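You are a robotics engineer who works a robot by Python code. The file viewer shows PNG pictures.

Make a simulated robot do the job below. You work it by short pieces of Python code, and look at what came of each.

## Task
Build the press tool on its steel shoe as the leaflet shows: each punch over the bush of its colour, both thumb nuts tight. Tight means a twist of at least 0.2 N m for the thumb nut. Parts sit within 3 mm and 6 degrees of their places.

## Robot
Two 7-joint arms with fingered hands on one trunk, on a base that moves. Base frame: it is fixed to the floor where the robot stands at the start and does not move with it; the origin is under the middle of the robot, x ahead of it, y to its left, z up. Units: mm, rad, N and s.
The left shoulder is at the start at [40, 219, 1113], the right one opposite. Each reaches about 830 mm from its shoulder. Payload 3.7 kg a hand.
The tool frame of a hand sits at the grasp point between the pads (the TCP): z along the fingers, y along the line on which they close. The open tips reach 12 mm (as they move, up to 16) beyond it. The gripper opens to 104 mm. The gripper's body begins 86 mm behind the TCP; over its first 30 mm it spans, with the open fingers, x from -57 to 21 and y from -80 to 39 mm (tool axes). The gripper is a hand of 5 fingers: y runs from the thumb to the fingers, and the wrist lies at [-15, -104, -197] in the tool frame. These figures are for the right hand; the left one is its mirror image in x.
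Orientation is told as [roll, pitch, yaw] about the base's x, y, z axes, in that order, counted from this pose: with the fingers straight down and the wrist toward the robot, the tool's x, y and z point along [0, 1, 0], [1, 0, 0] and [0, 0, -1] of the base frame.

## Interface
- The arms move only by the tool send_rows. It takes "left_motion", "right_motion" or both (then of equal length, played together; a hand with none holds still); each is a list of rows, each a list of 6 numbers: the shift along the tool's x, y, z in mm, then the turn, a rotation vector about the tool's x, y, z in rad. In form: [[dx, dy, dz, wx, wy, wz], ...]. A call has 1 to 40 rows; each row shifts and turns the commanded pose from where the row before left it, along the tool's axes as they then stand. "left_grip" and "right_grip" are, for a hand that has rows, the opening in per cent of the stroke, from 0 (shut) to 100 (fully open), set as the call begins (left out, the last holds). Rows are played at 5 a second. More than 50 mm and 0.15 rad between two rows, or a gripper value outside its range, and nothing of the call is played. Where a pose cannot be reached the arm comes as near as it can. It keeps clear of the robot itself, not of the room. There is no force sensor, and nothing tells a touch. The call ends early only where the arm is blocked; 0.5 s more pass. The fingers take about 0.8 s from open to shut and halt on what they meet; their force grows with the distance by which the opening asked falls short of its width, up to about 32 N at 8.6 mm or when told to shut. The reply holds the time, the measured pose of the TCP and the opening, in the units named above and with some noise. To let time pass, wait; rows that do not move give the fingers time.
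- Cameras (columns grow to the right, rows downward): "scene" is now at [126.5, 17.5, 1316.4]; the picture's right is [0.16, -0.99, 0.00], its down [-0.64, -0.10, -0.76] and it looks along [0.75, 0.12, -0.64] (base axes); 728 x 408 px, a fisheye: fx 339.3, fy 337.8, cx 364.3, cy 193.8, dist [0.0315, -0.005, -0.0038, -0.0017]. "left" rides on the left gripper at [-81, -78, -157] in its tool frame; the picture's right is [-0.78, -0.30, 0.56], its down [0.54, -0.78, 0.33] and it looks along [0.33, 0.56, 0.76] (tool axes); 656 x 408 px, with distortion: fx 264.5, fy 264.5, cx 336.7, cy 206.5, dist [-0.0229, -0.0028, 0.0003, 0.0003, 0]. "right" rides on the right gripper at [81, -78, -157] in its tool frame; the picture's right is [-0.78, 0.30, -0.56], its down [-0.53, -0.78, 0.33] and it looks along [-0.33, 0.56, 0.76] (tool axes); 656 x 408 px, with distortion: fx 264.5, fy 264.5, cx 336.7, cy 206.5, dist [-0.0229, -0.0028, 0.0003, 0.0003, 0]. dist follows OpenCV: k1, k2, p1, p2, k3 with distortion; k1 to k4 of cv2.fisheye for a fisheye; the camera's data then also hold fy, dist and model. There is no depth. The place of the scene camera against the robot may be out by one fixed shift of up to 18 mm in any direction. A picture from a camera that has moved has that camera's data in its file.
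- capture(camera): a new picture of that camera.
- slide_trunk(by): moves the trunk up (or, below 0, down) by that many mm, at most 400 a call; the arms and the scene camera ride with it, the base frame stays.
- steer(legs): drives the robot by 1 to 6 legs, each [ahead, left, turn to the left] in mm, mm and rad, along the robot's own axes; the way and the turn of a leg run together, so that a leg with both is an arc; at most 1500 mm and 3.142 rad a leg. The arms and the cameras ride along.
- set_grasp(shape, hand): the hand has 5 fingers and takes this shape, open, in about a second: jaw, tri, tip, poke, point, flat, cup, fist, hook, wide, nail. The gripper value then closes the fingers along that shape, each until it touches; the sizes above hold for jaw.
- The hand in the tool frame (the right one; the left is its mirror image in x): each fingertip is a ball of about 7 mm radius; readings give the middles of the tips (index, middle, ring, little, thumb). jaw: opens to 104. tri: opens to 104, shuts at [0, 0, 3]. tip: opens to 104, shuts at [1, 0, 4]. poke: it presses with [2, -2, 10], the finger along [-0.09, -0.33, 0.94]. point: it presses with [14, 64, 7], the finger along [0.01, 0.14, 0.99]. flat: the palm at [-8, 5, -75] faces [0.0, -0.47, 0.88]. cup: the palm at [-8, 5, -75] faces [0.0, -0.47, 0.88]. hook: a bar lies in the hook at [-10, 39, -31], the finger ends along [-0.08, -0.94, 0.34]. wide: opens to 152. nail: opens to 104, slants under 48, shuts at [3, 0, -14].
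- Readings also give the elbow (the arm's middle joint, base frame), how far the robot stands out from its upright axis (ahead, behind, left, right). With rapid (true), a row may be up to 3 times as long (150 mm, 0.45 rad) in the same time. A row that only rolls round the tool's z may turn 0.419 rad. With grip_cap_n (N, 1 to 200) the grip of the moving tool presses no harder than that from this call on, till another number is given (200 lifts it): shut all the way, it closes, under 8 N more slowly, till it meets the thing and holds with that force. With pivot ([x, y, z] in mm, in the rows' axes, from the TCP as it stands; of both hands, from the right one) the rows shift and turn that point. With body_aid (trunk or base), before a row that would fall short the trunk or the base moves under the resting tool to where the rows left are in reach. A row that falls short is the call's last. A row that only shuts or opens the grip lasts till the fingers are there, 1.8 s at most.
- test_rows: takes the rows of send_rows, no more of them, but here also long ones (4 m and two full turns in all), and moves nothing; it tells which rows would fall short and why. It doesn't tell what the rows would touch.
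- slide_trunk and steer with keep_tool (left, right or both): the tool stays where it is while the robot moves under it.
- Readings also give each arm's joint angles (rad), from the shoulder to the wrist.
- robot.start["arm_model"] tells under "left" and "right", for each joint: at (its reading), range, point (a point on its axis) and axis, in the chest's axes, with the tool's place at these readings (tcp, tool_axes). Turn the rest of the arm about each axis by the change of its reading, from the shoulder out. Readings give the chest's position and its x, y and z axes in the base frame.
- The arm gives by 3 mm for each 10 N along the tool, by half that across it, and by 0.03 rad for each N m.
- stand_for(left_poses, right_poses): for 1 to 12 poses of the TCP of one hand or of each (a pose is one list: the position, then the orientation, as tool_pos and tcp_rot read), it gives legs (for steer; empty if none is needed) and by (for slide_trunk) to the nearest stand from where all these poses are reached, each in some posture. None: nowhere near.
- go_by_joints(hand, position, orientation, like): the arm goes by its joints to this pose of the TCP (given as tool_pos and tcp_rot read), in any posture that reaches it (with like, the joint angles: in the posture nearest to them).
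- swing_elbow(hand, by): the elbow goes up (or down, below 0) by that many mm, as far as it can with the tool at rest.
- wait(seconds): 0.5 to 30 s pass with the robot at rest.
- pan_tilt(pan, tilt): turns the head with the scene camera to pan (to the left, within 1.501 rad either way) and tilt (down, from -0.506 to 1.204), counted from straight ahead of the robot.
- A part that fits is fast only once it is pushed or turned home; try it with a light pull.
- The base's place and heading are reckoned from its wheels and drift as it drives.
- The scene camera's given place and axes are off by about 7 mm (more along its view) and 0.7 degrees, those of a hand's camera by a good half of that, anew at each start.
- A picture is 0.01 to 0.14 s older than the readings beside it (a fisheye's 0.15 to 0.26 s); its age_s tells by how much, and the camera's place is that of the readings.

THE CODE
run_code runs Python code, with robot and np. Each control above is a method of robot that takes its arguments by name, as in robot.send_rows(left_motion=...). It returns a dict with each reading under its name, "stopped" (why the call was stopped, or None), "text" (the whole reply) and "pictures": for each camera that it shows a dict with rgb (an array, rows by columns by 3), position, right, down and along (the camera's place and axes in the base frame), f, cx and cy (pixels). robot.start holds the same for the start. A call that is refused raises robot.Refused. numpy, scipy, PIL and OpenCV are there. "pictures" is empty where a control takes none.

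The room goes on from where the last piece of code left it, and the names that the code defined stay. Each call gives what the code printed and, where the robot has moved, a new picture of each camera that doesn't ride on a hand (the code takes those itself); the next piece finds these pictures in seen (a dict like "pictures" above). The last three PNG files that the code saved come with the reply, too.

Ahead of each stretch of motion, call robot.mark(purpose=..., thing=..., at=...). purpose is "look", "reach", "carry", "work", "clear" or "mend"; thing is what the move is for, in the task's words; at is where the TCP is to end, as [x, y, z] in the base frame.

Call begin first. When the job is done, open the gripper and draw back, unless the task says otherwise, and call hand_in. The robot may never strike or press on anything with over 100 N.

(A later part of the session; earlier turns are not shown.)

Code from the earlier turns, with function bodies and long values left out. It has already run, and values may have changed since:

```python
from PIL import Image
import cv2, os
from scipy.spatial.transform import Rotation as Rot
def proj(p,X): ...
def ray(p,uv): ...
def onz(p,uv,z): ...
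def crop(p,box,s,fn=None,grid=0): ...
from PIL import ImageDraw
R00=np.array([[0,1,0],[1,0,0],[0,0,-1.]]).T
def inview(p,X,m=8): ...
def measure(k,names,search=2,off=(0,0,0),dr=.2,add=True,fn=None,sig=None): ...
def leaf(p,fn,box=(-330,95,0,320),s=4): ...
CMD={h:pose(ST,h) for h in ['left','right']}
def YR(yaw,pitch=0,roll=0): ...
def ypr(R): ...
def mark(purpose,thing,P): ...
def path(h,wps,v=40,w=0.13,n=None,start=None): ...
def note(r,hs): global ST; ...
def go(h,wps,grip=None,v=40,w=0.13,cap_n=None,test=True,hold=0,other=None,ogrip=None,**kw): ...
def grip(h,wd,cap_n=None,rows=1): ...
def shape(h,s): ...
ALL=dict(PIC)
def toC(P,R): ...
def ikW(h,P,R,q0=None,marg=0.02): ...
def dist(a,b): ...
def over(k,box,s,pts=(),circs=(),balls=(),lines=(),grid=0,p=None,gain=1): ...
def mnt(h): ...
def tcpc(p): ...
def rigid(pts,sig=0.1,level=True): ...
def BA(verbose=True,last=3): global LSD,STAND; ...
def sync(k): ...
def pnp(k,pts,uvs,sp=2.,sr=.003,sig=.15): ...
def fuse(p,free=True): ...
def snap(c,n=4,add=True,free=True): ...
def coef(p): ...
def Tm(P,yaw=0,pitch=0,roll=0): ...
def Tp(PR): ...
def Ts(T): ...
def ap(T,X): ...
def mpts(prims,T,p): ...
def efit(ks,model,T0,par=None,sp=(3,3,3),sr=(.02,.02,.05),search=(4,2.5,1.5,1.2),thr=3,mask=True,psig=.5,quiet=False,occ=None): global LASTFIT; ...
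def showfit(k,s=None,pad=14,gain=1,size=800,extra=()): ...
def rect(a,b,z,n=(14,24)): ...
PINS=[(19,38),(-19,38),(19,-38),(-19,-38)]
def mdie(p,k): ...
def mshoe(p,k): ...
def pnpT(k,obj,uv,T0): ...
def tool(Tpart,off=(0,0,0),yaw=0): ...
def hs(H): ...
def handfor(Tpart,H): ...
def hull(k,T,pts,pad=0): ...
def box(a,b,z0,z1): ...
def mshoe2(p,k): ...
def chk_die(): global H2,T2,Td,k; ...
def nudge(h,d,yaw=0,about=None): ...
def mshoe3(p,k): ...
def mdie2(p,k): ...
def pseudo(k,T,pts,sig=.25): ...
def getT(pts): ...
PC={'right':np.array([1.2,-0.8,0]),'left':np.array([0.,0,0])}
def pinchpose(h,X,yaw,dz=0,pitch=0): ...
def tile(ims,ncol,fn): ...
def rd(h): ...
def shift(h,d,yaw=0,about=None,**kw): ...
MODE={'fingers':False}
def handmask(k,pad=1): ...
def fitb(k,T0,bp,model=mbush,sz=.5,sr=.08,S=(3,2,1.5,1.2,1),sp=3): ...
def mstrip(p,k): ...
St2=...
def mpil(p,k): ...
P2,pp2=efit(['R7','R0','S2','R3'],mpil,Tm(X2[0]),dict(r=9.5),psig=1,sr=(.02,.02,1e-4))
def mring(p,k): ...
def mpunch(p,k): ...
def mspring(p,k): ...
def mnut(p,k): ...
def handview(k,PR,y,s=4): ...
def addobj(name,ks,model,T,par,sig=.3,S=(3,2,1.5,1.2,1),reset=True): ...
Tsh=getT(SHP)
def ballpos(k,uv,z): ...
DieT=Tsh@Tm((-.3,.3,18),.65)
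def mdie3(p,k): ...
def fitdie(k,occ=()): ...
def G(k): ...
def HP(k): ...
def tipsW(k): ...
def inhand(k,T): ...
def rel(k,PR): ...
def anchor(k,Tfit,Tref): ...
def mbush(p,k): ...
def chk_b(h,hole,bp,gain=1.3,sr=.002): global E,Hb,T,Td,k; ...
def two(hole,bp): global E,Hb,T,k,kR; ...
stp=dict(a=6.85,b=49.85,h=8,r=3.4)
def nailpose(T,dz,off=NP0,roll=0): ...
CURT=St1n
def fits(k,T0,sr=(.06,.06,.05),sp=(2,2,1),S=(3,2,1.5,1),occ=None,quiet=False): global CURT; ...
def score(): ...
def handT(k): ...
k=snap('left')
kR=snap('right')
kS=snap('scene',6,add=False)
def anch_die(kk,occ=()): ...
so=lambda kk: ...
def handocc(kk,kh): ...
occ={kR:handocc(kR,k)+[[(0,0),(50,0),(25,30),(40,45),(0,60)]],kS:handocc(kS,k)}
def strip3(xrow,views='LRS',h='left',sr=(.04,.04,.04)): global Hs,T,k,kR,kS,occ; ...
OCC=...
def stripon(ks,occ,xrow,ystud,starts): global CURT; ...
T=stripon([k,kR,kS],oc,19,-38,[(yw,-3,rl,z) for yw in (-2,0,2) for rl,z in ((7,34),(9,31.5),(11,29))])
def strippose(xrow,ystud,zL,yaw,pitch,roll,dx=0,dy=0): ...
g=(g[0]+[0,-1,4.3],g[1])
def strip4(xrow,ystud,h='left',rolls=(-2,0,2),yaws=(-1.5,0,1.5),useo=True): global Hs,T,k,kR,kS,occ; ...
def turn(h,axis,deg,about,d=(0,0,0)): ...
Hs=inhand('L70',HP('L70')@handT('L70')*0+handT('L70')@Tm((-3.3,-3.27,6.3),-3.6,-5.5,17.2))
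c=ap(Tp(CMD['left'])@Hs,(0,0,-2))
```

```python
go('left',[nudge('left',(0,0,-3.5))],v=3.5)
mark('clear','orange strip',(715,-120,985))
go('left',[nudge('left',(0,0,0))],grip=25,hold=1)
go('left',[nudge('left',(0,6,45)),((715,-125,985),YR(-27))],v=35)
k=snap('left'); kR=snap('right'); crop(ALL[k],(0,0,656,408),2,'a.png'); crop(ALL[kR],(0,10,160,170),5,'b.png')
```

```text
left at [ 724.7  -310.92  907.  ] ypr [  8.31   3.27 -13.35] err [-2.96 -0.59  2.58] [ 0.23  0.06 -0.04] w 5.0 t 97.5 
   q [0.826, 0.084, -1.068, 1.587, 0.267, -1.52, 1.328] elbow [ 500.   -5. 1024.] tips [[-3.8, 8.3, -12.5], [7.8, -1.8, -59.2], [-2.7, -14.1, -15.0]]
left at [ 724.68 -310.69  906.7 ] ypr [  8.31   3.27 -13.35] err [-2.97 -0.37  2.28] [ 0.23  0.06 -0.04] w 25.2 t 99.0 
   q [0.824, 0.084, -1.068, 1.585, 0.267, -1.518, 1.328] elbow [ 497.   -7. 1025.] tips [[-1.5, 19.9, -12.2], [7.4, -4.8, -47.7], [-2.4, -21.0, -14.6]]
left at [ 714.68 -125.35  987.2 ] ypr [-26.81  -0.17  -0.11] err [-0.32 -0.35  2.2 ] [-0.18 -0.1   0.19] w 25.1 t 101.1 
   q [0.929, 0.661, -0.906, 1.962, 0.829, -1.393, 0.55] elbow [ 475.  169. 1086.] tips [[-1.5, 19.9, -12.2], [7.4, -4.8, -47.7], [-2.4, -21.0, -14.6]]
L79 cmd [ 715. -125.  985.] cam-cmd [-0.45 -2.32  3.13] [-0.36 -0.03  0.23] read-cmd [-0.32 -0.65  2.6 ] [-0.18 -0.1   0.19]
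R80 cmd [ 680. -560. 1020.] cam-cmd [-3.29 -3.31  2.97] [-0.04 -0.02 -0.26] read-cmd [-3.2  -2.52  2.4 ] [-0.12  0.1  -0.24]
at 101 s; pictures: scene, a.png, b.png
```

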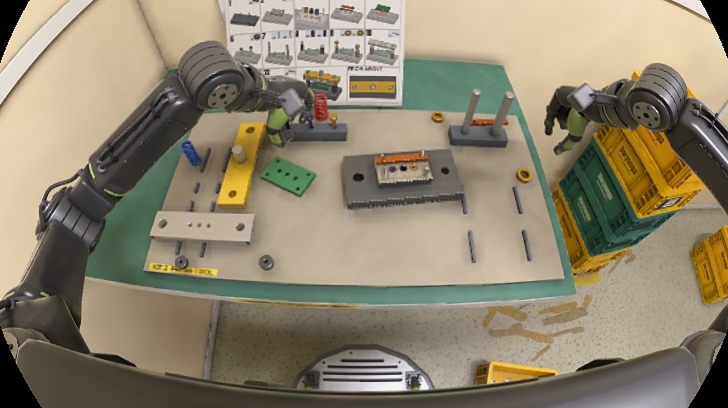

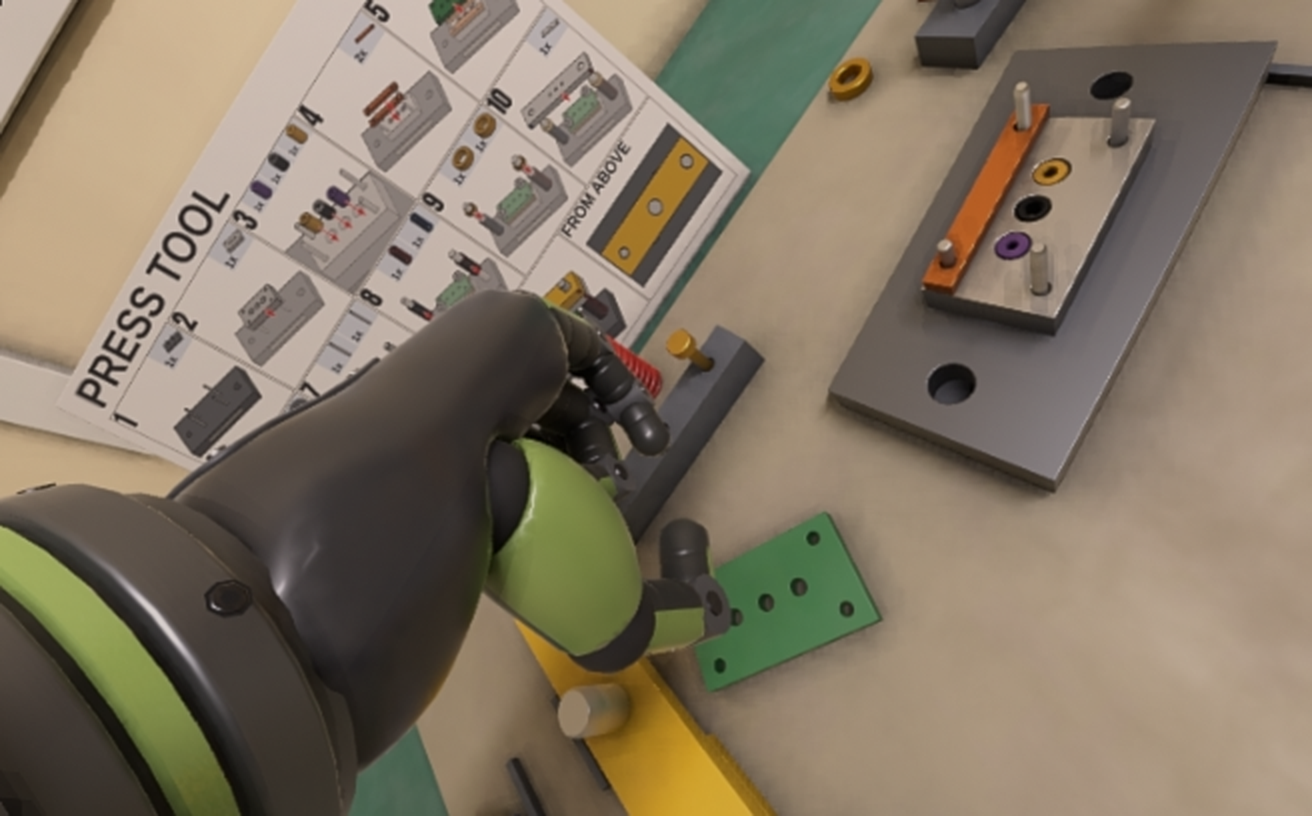

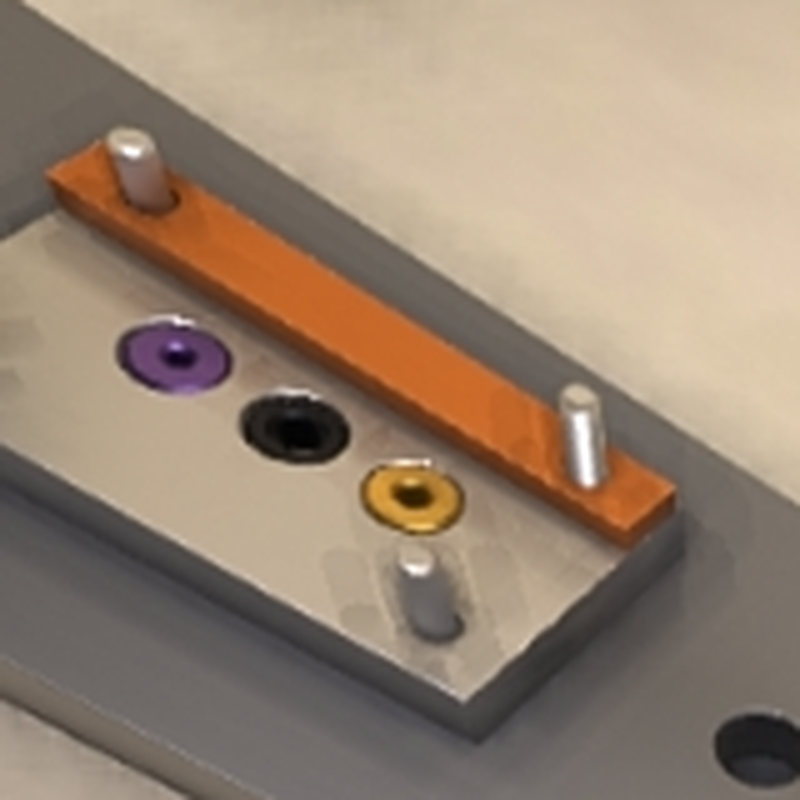

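```python
def onx(k,uv,x):
    p=G(k); Th=HP(k); o=ap(np.linalg.inv(Th),p['position']); v=Th[:3,:3].T@ray(p,uv); return o+v*(x-o[0])/v[0]
print('tip26 IP',onx('L28',(354.1,282.4),-11),'tip-closed IP',onx('L39',(320+238/8-.5,225+355/8-.5),-11.5))
print('nail26 IP',onx('L48',(260+488/5-.5,160+705/5-.5),-12),'nail closed IP',onx('L56',(270+497/6-.5,160+768/6-.5),-13))
def mrack(p,k): 
    a,b,h=p['a'],p['b'],p['h']; cp=ap(np.linalg.inv(CURT),G(k)['position']); m=rect(a,b,0)+[('l',(-a,-b,-h),(-a,b,-h))]
    if cp[1]>b+20: m+=[('l',(-a,b,-h),(a,b,-h))]
    return m
CURT=Tm((820,-492,884)); Rk,rkp=efit(['R3','R27','S2'],mrack,CURT,dict(a=20,b=64,h=25),psig=2,sr=(.002,.002,.02)); im0=showfit('R27',size=700)
CURT=St2; St2,_=efit(['R3','R17','R27'],mstrip,St2,stp,psig=.02,sr=(.002,.002,.03),search=(2,1.5,1.2,1)); 
P2,_=efit(['R7','R27','R3','L26'],mpil,P2,pp2,psig=.05,sr=(.02,.02,1e-4))
iv=np.linalg.inv(St2); print('pillar top/bottom in strip frame',ap(iv,P2[:3,3]),ap(iv@P2,(0,0,-115)),'rack corner',ap(iv@Rk,(rkp['a'],-rkp['b'],0)),ap(iv@Rk,(rkp['a'],0,0)))
for kk in ['L79','R80']: anch_die(kk,[hull(kk,Tsh@Tm((19,0,26)),box(7,50,0,-8),1)])
def mpin(p,k): return [('c',(0,0,0),p['r'])]
for x,y in PINS:
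    Tq,pq=efit(['L79','R80'],mpin,Tsh@Tm((x,y,50 if x*y<0 else 39.5)),dict(r=2.4),psig=.3,sp=(1,1,1),sr=(1e-4,)*3,search=(1.5,1),quiet=True); print((x,y),ap(np.linalg.inv(Tsh),Tq[:3,3]),pq)
def sideview(k,Th,x,s=5):
    ys=np.arange(-90,70,1/s); zs=np.arange(-110,20,1/s); Y,Z=np.meshgrid(ys,zs)
    uv=proj(G(k),ap(Th,np.c_[np.full(Y.size,x),Y.ravel(),Z.ravel()])).reshape(Y.shape+(2,)).astype(np.float32)
    im=Image.fromarray(cv2.remap((255*(ALL[k]['rgb']/255)**.7).astype(np.uint8),uv[...,0],uv[...,1],cv2.INTER_CUBIC)); d=ImageDraw.Draw(im)
    for y in range(-90,71,10):
        for z in range(-110,21,10): a,b=(y+90)*s,(z+110)*s; d.ellipse([a-1.5,b-1.5,a+1.5,b+1.5],fill=(255,0,0) if y and z else (0,255,255))
    return im
tile([sideview('R40',HP('L39'),-1),sideview('R62',HP('L61'),-3)],2,'a.png'); im0.save('b.png')
```

```text
tip26 IP [-11.   -33.52 -21.7 ] tip-closed IP [-11.5  -25.53 -22.73]
nail26 IP [-12.   -44.81 -27.58] nail closed IP [-13.   -38.29 -29.78]
fit ['R3', 'R27', 'S2'] [ 818.97 -492.07  882.44] ypr [-0.95 -0.02  0.02] {'a': 20.02, 'b': 64.77, 'h': 23.02} sd [0.21 0.09 0.2 ] [0.1  0.11 0.14] n [91, 90, 110] rms 0.18
fit ['R3', 'R17', 'R27'] [ 873.75 -532.28  866.3 ] ypr [ 4.69 -0.01 -0.15] {'a': 6.85, 'b': 49.85, 'h': 8.0, 'r': 3.4} sd [0.13 0.1  0.12] [0.1  0.11 0.17] n [113, 56, 131] rms 0.21
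fit ['R7', 'R27', 'R3', 'L26'] [ 819.26 -527.16  997.68] ypr [-0.   -0.41  0.2 ] {'r': 9.77} sd [0.17 0.1  0.1 ] [0.12 0.24 0.01] n [47, 91, 39, 85] rms 0.18
pillar top/bottom in strip frame [-53.86   9.2  131.42] [-53.02   9.83  16.43] rack corner [-37.74 -21.92  16.09] [-31.39  42.54  16.28]
fit ['L79'] [ 704.54 -314.91  899.66] ypr [ 6.4  -0.1   0.13] {} sd [0.13 0.23 0.38] [0.14 0.15 0.1 ] n [162] rms 0.19
fit ['R80'] [ 704.85 -311.85  901.1 ] ypr [ 6.34 -0.06  0.11] {} sd [0.14 0.22 0.38] [0.14 0.15 0.12] n [149] rms 0.16
(19, 38) [19.01 37.83 39.08] {'r': np.float64(2.795898944396451)}
(-19, 38) [-19.23  38.53  49.57] {'r': np.float64(2.0073757393646603)}
(19, -38) [ 19.08 -38.13  48.59] {'r': np.float64(2.0082038848976604)}
(-19, -38) [-19.2  -38.09  39.13] {'r': np.float64(2.469488566128607)}
at 101 s; pictures: a.png, b.png
```

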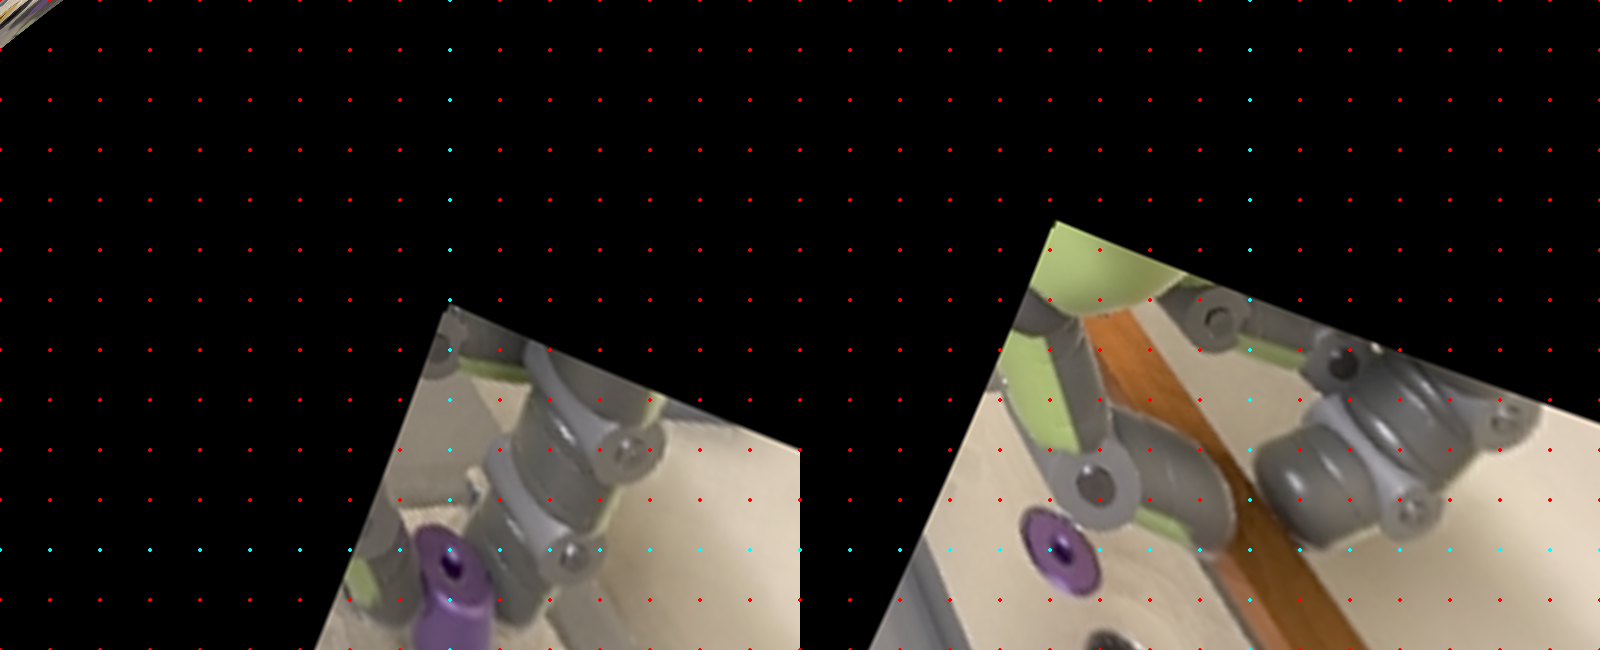

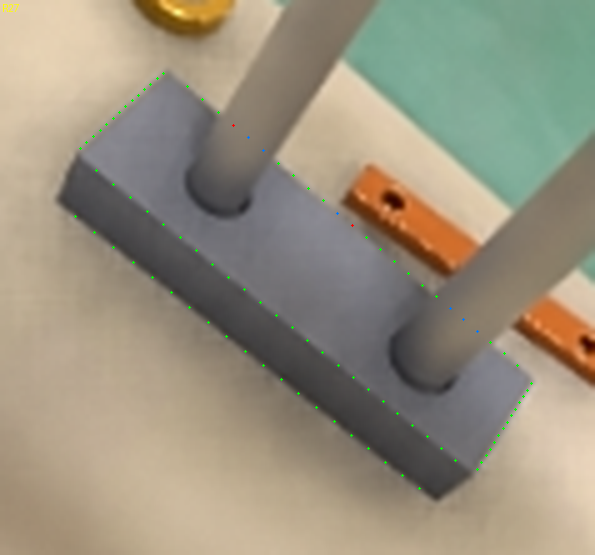

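```python
def tripose(T,off,roll=0,pc=(1.0,0,0)):
    R=T[:3,:3]@Rot.from_euler('x',roll,degrees=True).as_matrix(); return ap(T,off)-R@np.array(pc),R@R00
S2f=Tm(St2[:3,3],4.7); g=tripose(S2f,(0.8,-29,1.7),2); print(g[0]); mark('reach','orange strip',g[0])
shape('right','tri')
b=np.array([2,2.5,-2.])
go('right',[((800,-572,1028),None),(g[0]+b+[0,-8,135],g[1]),(g[0]+b+[1,-4,42],g[1])],grip=24,v=32)
k=snap('right'); kS=snap('scene',add=False)
CURT=St2; T=fits(k,St2,sr=(.003,.003,.02),sp=(3,3,1),S=(4,2,1.5,1)); print(hs(inhand(k,T)))
Tq,_=efit(k,mpil,P2,pp2,psig=.05,sp=(3,3,1),sr=(.005,.005,1e-4)); print('pillar in hand',hs(inhand(k,Tq)))
crop(ALL[k],(0,0,656,408),2,'a.png'); crop(ALL[kS],(440,30,580,160),6,'b.png')
```

```text
[ 875.93 -561.19  868.  ]
right at [ 677.29 -562.8  1024.  ] ypr [ 4.87  0.11 -0.11] err [-2.71 -2.8   4.  ] [-0.12  0.1  -0.13] w 93.3 t 102.0 
   q [1.129, 1.36, -1.103, 2.093, 1.107, -1.131, 0.7] elbow [ 338. -760. 1206.] tips [[7.7, 58.2, 2.6], [-8.7, 54.7, 4.3], [-0.5, -59.1, 2.4]]
[[7.7, 58.2, 2.6], [-8.7, 54.7, 4.3], [-25.3, -7.2, -55.3], [-35.1, -9.7, -61.1], [-0.5, -59.1, 2.4]]
right at [ 876.08 -562.76  914.2 ] ypr [4.7  0.23 1.89] err [-2.85 -0.07  6.2 ] [-0.13  0.22  0.  ] w 23.3 t 105.5 
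   q [1.131, 0.733, -1.152, 1.068, 1.114, -0.876, 0.251] elbow [ 485. -654. 1137.] tips [[9.0, 18.9, 3.4], [-9.3, 19.1, 4.6], [0.2, -20.0, 3.6]]
R81 cmd [ 878.93 -562.69  908.  ] cam-cmd [-2.79 -0.58  3.72] [-0.16  0.23 -0.14] read-cmd [-3.15  0.13  4.4 ] [-0.13  0.22  0.  ]
picture S82
fit ['R81'] [ 873.65 -533.    867.09] ypr [ 4.87 -0.07 -0.13] {'a': 6.85, 'b': 49.85, 'h': 8.0, 'r': 3.41} sd [0.29 0.09 0.77] [0.17 0.17 0.15] n [105] rms 0.20
[ -1.1   28.53 -44.15] ypr [ 0.21 -0.19 -2.07]
fit ['R81'] [ 818.11 -527.47  999.48] ypr [-0.   -0.01  0.36] {'r': 9.78} sd [0.14 0.17 0.38] [0.12 0.09 0.01] n [77] rms 0.15
pillar in hand [-56.31  43.01  87.7 ] ypr [-4.66 -0.3  -1.56]
at 106 s; pictures: scene, a.png, b.png
```

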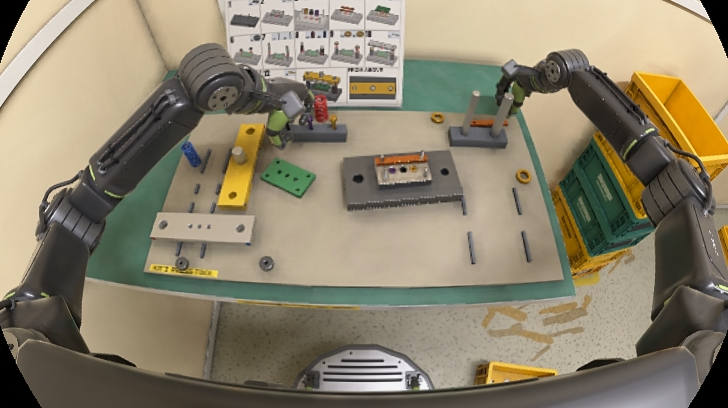

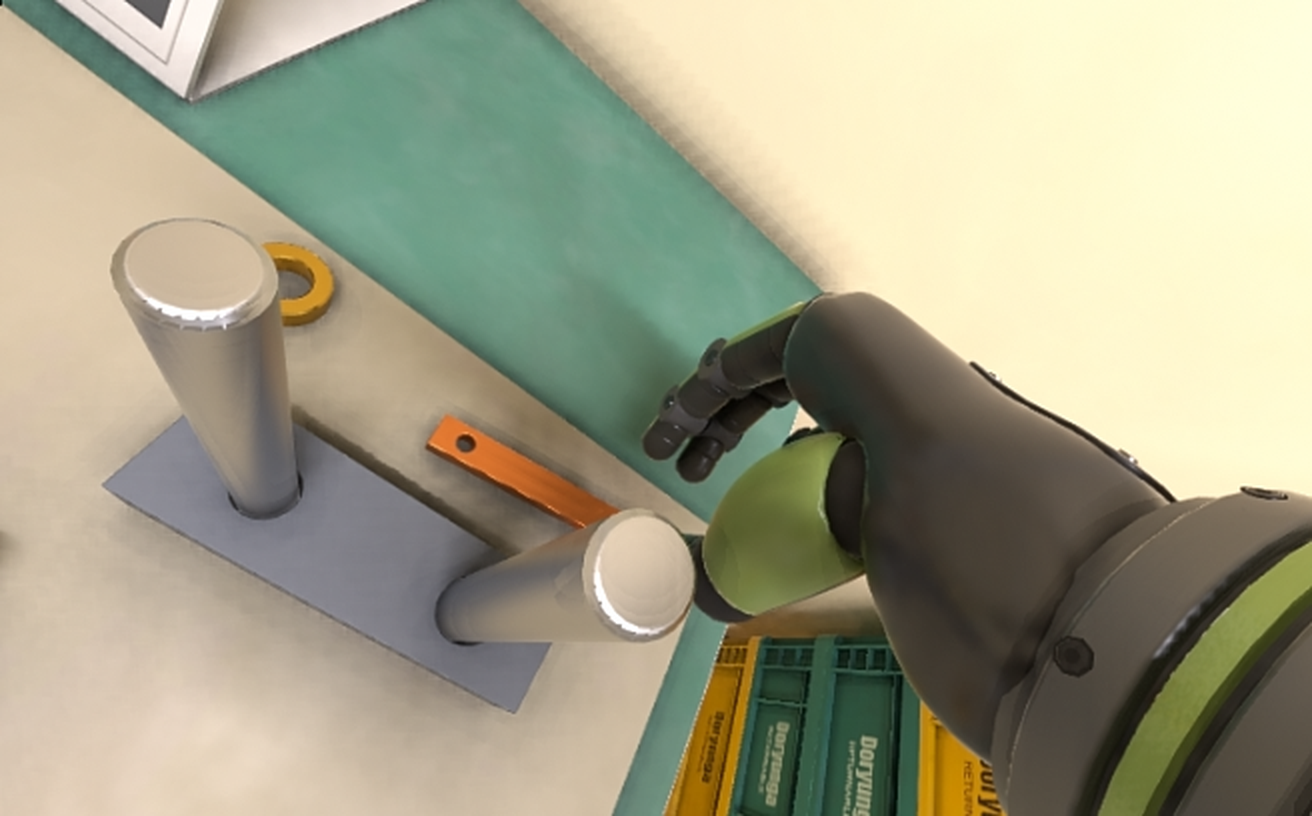

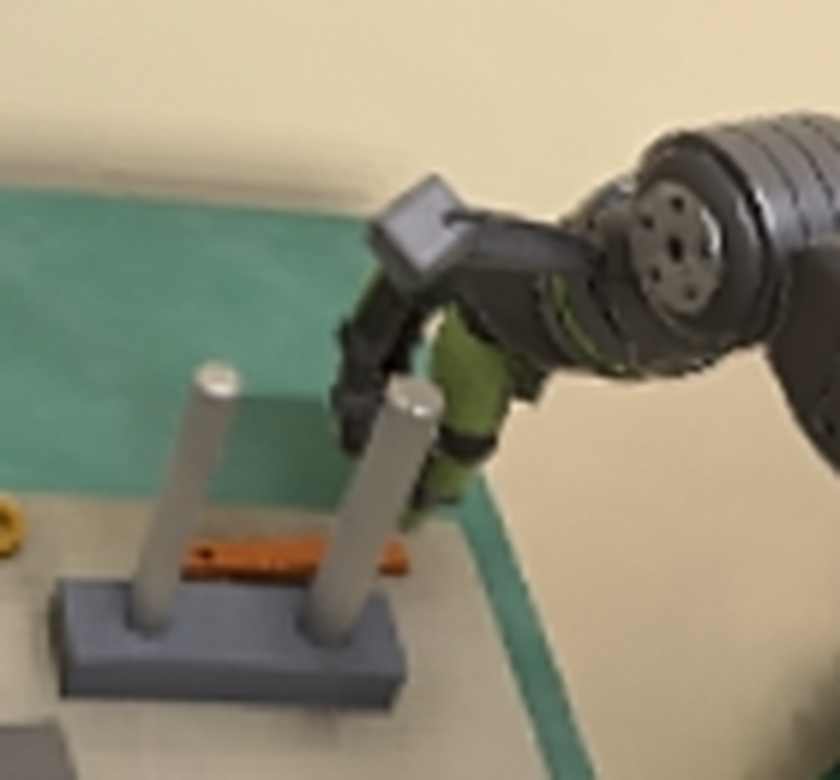

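```python
S2f=Tm(T[:3,3],4.85); g=rel(k,tripose(S2f,(0.8,-29,1.9),1.5)); print(g[0]-CMD['right'][0])
go('right',[(g[0]+[.5,0,14],g[1]),g],v=8)
k=snap('right'); T=fits(k,T,sr=(.003,.003,.02),sp=(3,3,1.5),S=(4,2,1.5,1),occ={k:[hull(k,P2,box(10,10,0,-120),1)]}); print(hs(inhand(k,T)),'at grasp',hs(inhand(k,T@Tm((0,-29,0)))))
tile([over(k,(200,140,460,340),4,gain=1.3),showfit(k,size=600)],2,'a.png')
```

```text
[ -1.3    0.94 -41.26]
right at [ 877.69 -564.38  871.5 ] ypr [4.59 0.23 1.83] err [ 0.06 -2.63  4.76] [ 0.24  0.38 -0.3 ] w 23.3 t 107.3 
   q [1.07, 0.693, -1.148, 0.988, 1.107, -0.792, 0.215] elbow [ 487. -641. 1118.] tips [[9.0, 18.9, 3.4], [-9.3, 19.1, 4.6], [0.6, -19.6, 3.6]]
R83 cmd [ 877.63 -561.75  866.74] cam-cmd [-1.85 -1.48  3.42] [ 0.21  0.21 -0.3 ] read-cmd [-0.24 -2.43  2.96] [ 0.24  0.38 -0.3 ]
fit ['R83'] [ 873.08 -533.14  867.73] ypr [ 5.11 -0.12 -0.09] {'a': 6.85, 'b': 49.85, 'h': 8.0, 'r': 3.41} sd [0.41 0.08 0.85] [0.17 0.17 0.19] n [82] rms 0.20
[-1.56 29.9  -1.65] ypr [ 0.4  -0.13 -1.8 ] at grasp [-1.36  0.92 -0.74] ypr [ 0.4  -0.13 -1.8 ]
at 107 s; pictures: scene, a.png
```

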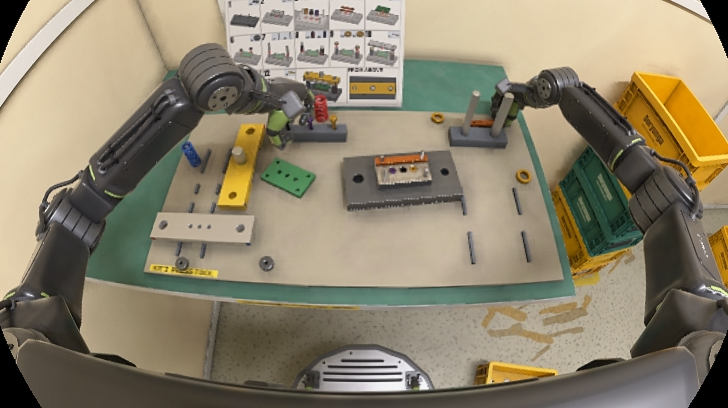

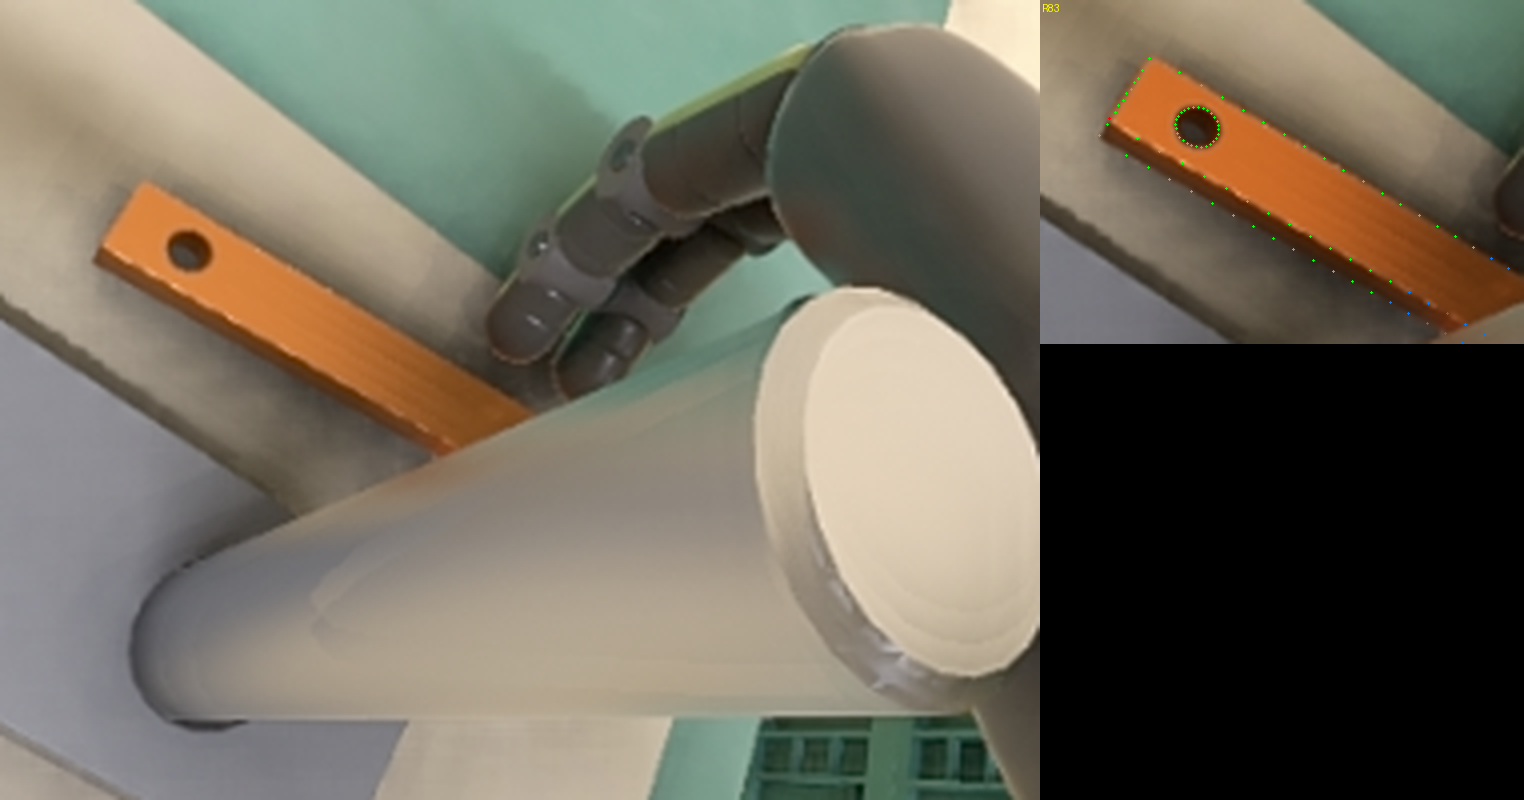

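```python
shift('right',(-.6,0,-2.2))
k=snap('right'); T=fits(k,T,sr=(.003,.003,.02),sp=(3,3,1.5),S=(3,2,1.5,1),occ={k:[hull(k,P2,box(10,10,0,-120),1)]}); print('at grasp',hs(inhand(k,T@Tm((0,-29,0)))))
tile([over(kk,(290,190,380,260),8,gain=1.5) for kk in ('R81','R83',k)],3,'a.png')
```

```text
right at [ 876.09 -563.52  870.3 ] ypr [4.59 0.11 1.83] err [-0.94 -1.77  5.76] [ 0.24  0.27 -0.3 ] w 27.3 t 108.0 
   q [1.068, 0.691, -1.148, 0.988, 1.105, -0.791, 0.216] elbow [ 488. -643. 1117.] tips [[9.0, 18.9, 3.4], [-9.1, 19.3, 2.6], [-0.3, -19.5, 2.0]]
   wanted [-0.6  0.  -2.2] read [-1.59  0.86 -1.2 ]
R84 cmd [ 877.03 -561.75  864.54] cam-cmd [-0.86 -0.44  4.  ] [ 0.21  0.22 -0.29] read-cmd [-1.24 -1.57  3.96] [ 0.24  0.27 -0.3 ]
fit ['R84'] [ 872.31 -532.93  867.46] ypr [ 5.11 -0.17 -0.06] {'a': 6.84, 'b': 49.85, 'h': 8.0, 'r': 3.41} sd [0.42 0.08 0.85] [0.17 0.17 0.2 ] n [81] rms 0.19
at grasp [-1.51  0.66  0.75] ypr [ 0.39 -0.15 -1.77]
at 108 s; pictures: scene, a.png
```

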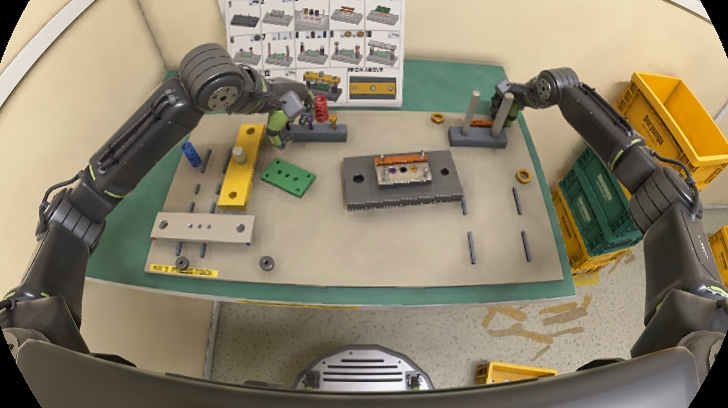

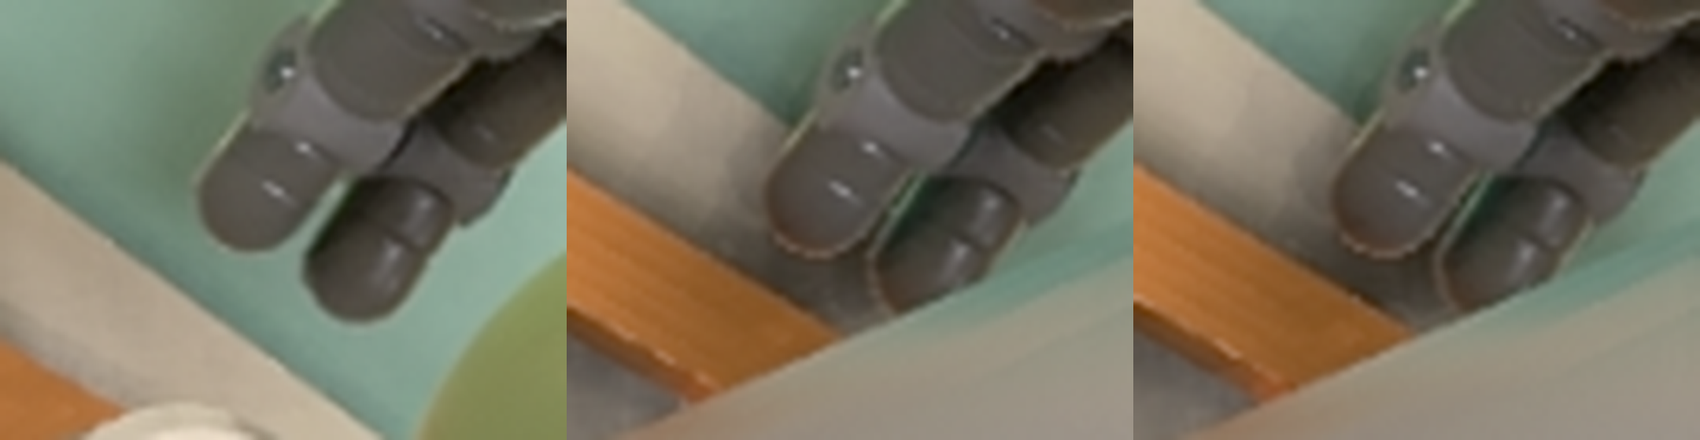

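```python
PC['right']=np.array([-.2,1.8,2.3])
grip('right',0,cap_n=12,rows=4)
def chks(sr=(.03,.03,.05),multi=False):
    global k,T,Hs
    k=snap('right'); oc={k:[hull(k,P2,box(10,10,0,-120),1)]}; best=[]
    for yw,rl in ([(0,0)] if not multi else [(a,b) for a in (-2,0,2) for b in (-6,-3,0)]):
        T1=fits(k,HP(k)@Hs@Tm((0,-29,0))@Tm((0,0,0),yw,0,rl)@Tm((0,29,0)),sr=sr,sp=(2,2,1.5),S=(4,2,1.5,1),occ=oc,quiet=True); best.append((score(),T1))
    T=fits(k,max(best,key=lambda a:a[0])[1],sr=sr,sp=(2,2,1.5),S=(1.2,1),occ=oc); Hs=inhand(k,T); print('at grasp',hs(inhand(k,T@Tm((0,-29,0))))); return over(k,(210,165,390,290),4,gain=1.3,lines=[(ap(T,(x,-50,0)),ap(T,(x,50,0))) for x in (-6.85,6.85)])
Hs=inhand(k,T); i0=chks()
mark('carry','orange strip',ap(DieT,(-19,-29,18)))
go('right',[nudge('right',(0,0,9))],v=3)
i1=chks(multi=True); tile([i0,i1],2,'a.png')
```

```text
right at [ 875.98 -563.26  870.3 ] ypr [4.7  0.11 1.83] err [-1.05 -1.51  5.76] [ 0.24  0.27 -0.18] w 19.2 t 109.5 
   q [1.066, 0.693, -1.148, 0.99, 1.105, -0.787, 0.216] elbow [ 484. -645. 1116.] tips [[8.3, 13.8, 3.3], [-9.5, 13.8, 2.5], [0.2, -9.4, 1.0]]
R85 cmd [ 877.03 -561.75  864.54] cam-cmd [-1.55 -1.36  2.48] [ 0.23  0.29 -0.28] read-cmd [-1.35 -1.31  3.96] [ 0.24  0.27 -0.18]
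fit ['R85'] [ 874.95 -532.79  866.82] ypr [ 7.36 -2.21  0.61] {'a': 6.84, 'b': 49.85, 'h': 8.0, 'r': 3.41} sd [0.42 0.07 0.86] [0.72 0.74 0.38] n [81] rms 0.17
at grasp [2.51 0.73 0.14] ypr [ 2.67 -2.14 -1.1 ]
right at [ 875.39 -563.13  877.4 ] ypr [4.64 0.17 1.78] err [-1.64 -1.38  3.86] [ 0.18  0.32 -0.24] w 12.9 t 110.8 
   q [1.073, 0.702, -1.145, 1.011, 1.1, -0.808, 0.229] elbow [ 486. -644. 1122.] tips [[8.6, 10.1, 2.7], [-9.1, 10.9, 2.5], [0.4, -7.0, -0.4]]
R86 cmd [ 877.03 -561.75  873.54] cam-cmd [-1.8  -0.52 -0.07] [ 0.27  0.29 -0.28] read-cmd [-1.94 -1.18  2.06] [ 0.18  0.32 -0.24]
fit ['R86'] [ 869.98 -533.67  874.67] ypr [ 7.56 -6.95 -0.18] {'a': 6.85, 'b': 49.85, 'h': 8.0, 'r': 3.4} sd [0.49 0.08 1.05] [0.73 1.33 0.37] n [59] rms 0.21
at grasp [-2.22  0.02  0.62] ypr [ 3.03 -6.89 -1.89]
at 111 s; pictures: scene, a.png
```

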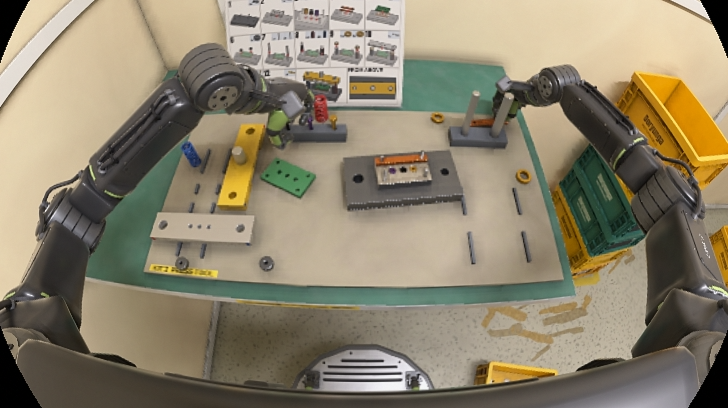

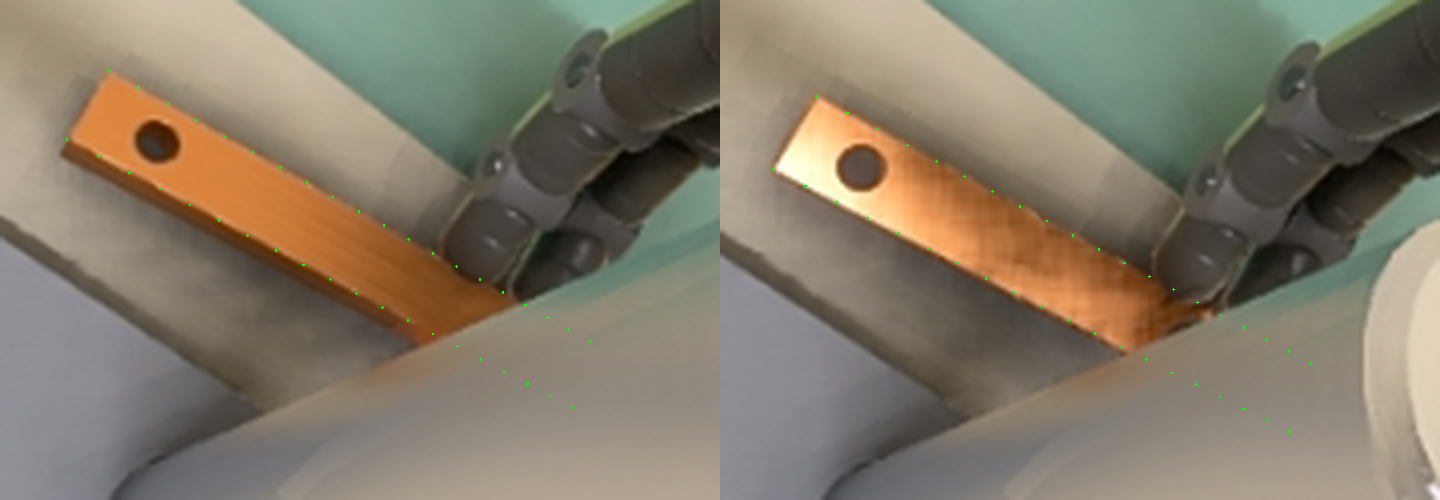

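```python
k=snap('right'); kS=snap('scene',add=False); oc={k:[hull(k,P2,box(10,10,0,-120),1)]}; best=[]
def mstrip0(p,k): return [('c',(0,y,0),p['r']) for y in (-38,38)]+rect(p['a'],p['b'],0,n=(6,24))
for pt in (-15,-25,-35):
    for z in (868,871,874):
      for rl in (0,-4):
        Tq=Tm((0,0,0),7,pt,rl); X=onz(G(k),(210+141/4-.5,165+167/4-.5),z+rl*.6); Tq[:3,3]=X-ap(Tq,(0,38,0))
        MODE['fingers']=True; T1,_=efit(k,mstrip0,Tq,stp,psig=.02,sp=(3,3,3),sr=(.15,.1,.05),search=(3,2,1.2,1),occ=oc,quiet=True); best.append((score(),T1))
best.sort(key=lambda a:-a[0])
for s_,T1 in best[:5]: print(round(s_),Ts(T1))
T1,_=efit(k,mstrip0,best[0][1],stp,psig=.02,sp=(3,3,3),sr=(.15,.1,.05),search=(1.2,1),occ=oc); MODE['fingers']=False
tile([showfit(k,size=900,pad=30),crop(ALL[kS],(460,95,530,145),10)],2,'a.png')
```

```text
R87 cmd [ 877.03 -561.75  873.54] cam-cmd [-1.8  -0.52 -0.07] [ 0.27  0.29 -0.28] read-cmd [-1.94 -1.18  2.06] [ 0.18  0.32 -0.24]
picture S88
40 [ 871.57 -533.55  871.  ] ypr [  7.4  -16.53  -0.05]
40 [ 870.97 -533.6   872.33] ypr [  7.17 -14.71  -1.38]
40 [ 871.74 -533.51  870.62] ypr [  7.61 -16.45   1.27]
40 [ 871.12 -533.58  872.  ] ypr [  7.34 -15.05  -0.5 ]
40 [ 871.63 -533.54  870.79] ypr [  7.35 -23.72   0.43]
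fit ['R87'] [ 871.28 -533.55  871.6 ] ypr [  7.34 -15.86  -0.09] {'a': 6.85, 'b': 49.85, 'h': 8.0, 'r': 3.4} sd [0.82 0.12 1.79] [2.88 3.77 1.31] n [55] rms 0.21
at 111 s; pictures: a.png
```

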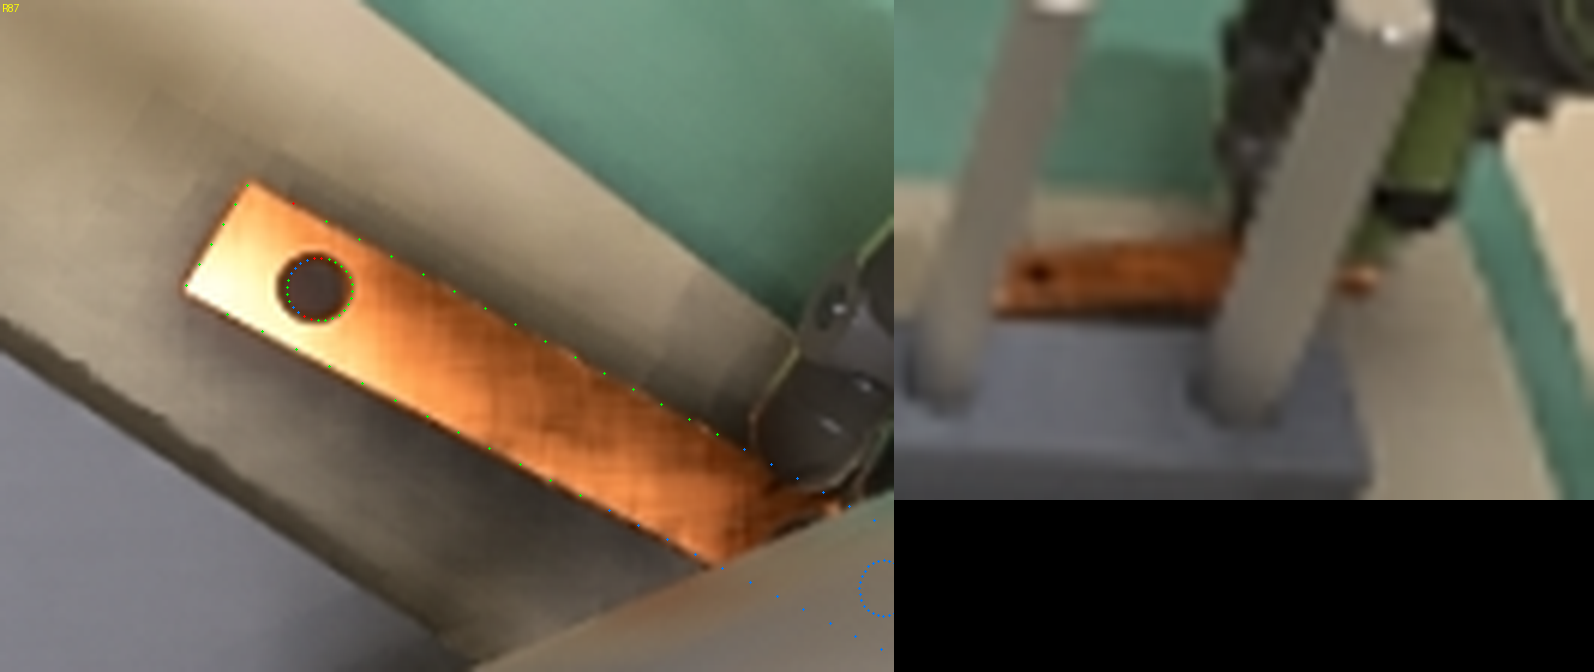

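```python
mark('mend','orange strip',CMD['right'][0]+[6,-42,-5])
go('right',[nudge('right',(1,-3,-5)),nudge('right',(7,-42,-5.5))],v=10)
go('right',[nudge('right',(0,0,0))],grip=26,hold=1)
go('right',[nudge('right',(0,8,25)),((880,-574,915),YR(5))],v=25)
k=snap('right'); crop(ALL[k],(150,100,450,360),4,'a.png',grid=20)
```

```text
right at [ 886.12 -600.9   875.6 ] ypr [ 4.81 -0.11  1.83] err [2.09 2.85 7.56] [ 0.26  0.04 -0.07] w 9.4 t 112.4 
   q [1.084, 0.681, -1.096, 0.838, 1.22, -0.784, 0.007] elbow [ 493. -638. 1120.] tips [[8.1, 7.2, 1.4], [-9.3, 8.3, 2.9], [1.3, -7.0, 0.9]]
right at [ 884.49 -604.67  871.4 ] ypr [4.76 0.29 1.55] err [ 0.46 -0.92  3.36] [-0.06  0.41 -0.13] w 26.3 t 113.6 
   q [1.08, 0.682, -1.098, 0.836, 1.216, -0.782, 0.007] elbow [ 487. -642. 1122.] tips [[7.7, 20.6, 3.8], [-8.1, 20.1, 3.9], [-0.1, -22.5, 3.6]]
right at [ 880.79 -574.59  918.8 ] ypr [ 4.64  0.29 -0.06] err [ 0.79 -0.59  3.8 ] [-0.08  0.28 -0.36] w 26.3 t 114.6 
   q [1.166, 0.738, -1.18, 1.044, 1.126, -0.883, 0.225] elbow [ 489. -657. 1141.] tips [[7.7, 20.6, 3.8], [-9.4, 19.6, 4.0], [0.5, -21.2, 3.3]]
R89 cmd [ 880. -574.  915.] cam-cmd [ 0.48 -1.35  3.29] [ 0.07  0.21 -0.36] read-cmd [ 0.49 -0.39  2.  ] [-0.08  0.28 -0.36]
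at 115 s; pictures: scene, a.png
```

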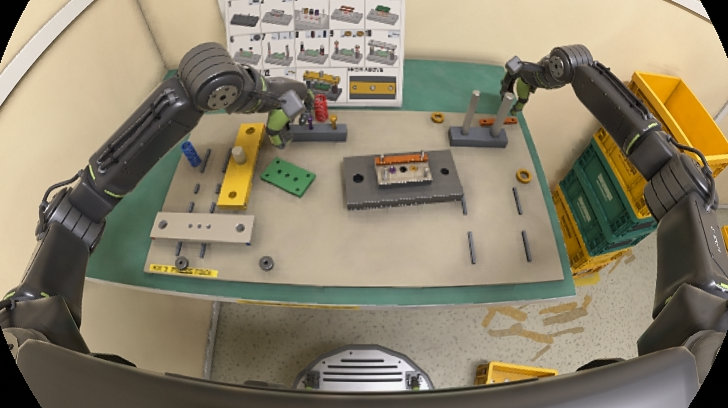

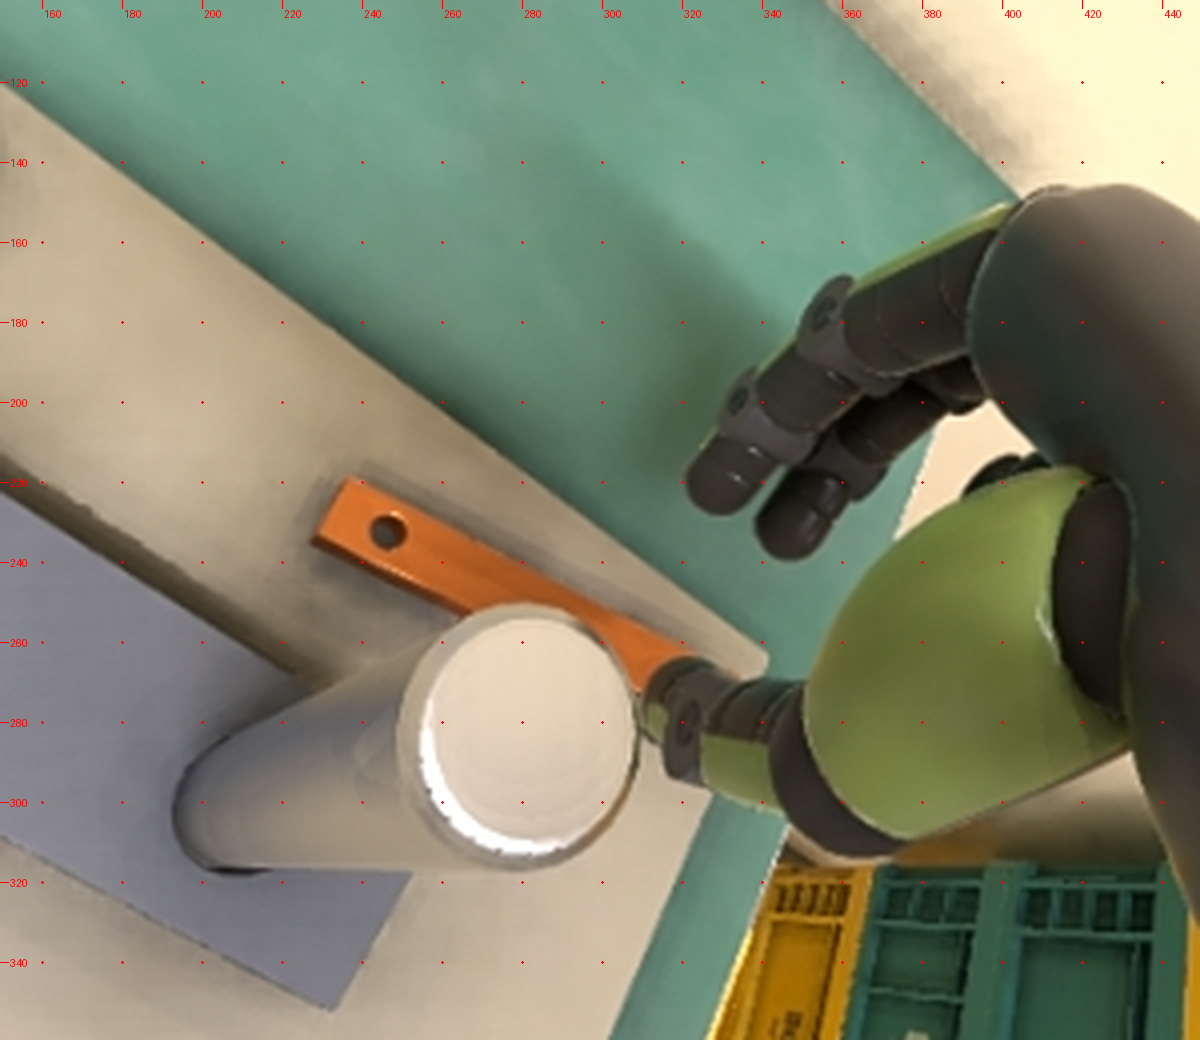

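```python
Tq,_=efit(k,mpil,P2,pp2,psig=.05,sp=(3,3,1),sr=(.005,.005,1e-4)); oc={k:[hull(k,Tq,box(10,10,0,-120),1)]}
X=onz(G(k),(246.4,232.4),867); T0=Tm((0,0,0),13); T0[:3,3]=X-ap(T0,(0,38,0))
T=fits(k,T0,sr=(.003,.003,.1),sp=(3,3,.7),S=(4,2,1.5,1),occ=oc); showfit(k,size=700).save('a.png')
CURT=Rk; Rq,_=efit(k,mrack,Rk,rkp,psig=.05,sr=(.002,.002,.01),sp=(3,3,.7),occ=oc)
iv=np.linalg.inv(T); print('pillar',ap(iv,Tq[:3,3]),'rack corner',ap(iv@Rq,(20,-64.8,0)),ap(iv@Rq,(-20,-64.8,0)), 'mat corner',onz(G(k),(342,263),859))
```

```text
fit ['R89'] [ 819.83 -528.02  996.78] ypr [-0.   -0.34 -0.03] {'r': 9.73} sd [0.15 0.16 0.46] [0.15 0.24 0.01] n [57] rms 0.27
fit ['R89'] [ 881.66 -559.56  867.35] ypr [12.33 -0.01 -0.03] {'a': 6.85, 'b': 49.85, 'h': 8.0, 'r': 3.41} sd [0.26 0.11 0.59] [0.17 0.17 0.17] n [74] rms 0.26
fit ['R89'] [ 817.69 -492.31  882.1 ] ypr [-0.72 -0.2   0.02] {'a': 20.03, 'b': 64.76, 'h': 23.02} sd [0.05 0.08 0.22] [0.11 0.11 0.07] n [75] rms 0.21
pillar [-53.64  43.96 129.47] rack corner [-43.28  11.71  14.81] [-82.25  20.74  14.69] mat corner [ 905.52 -616.49  859.  ]
at 115 s; pictures: a.png
```

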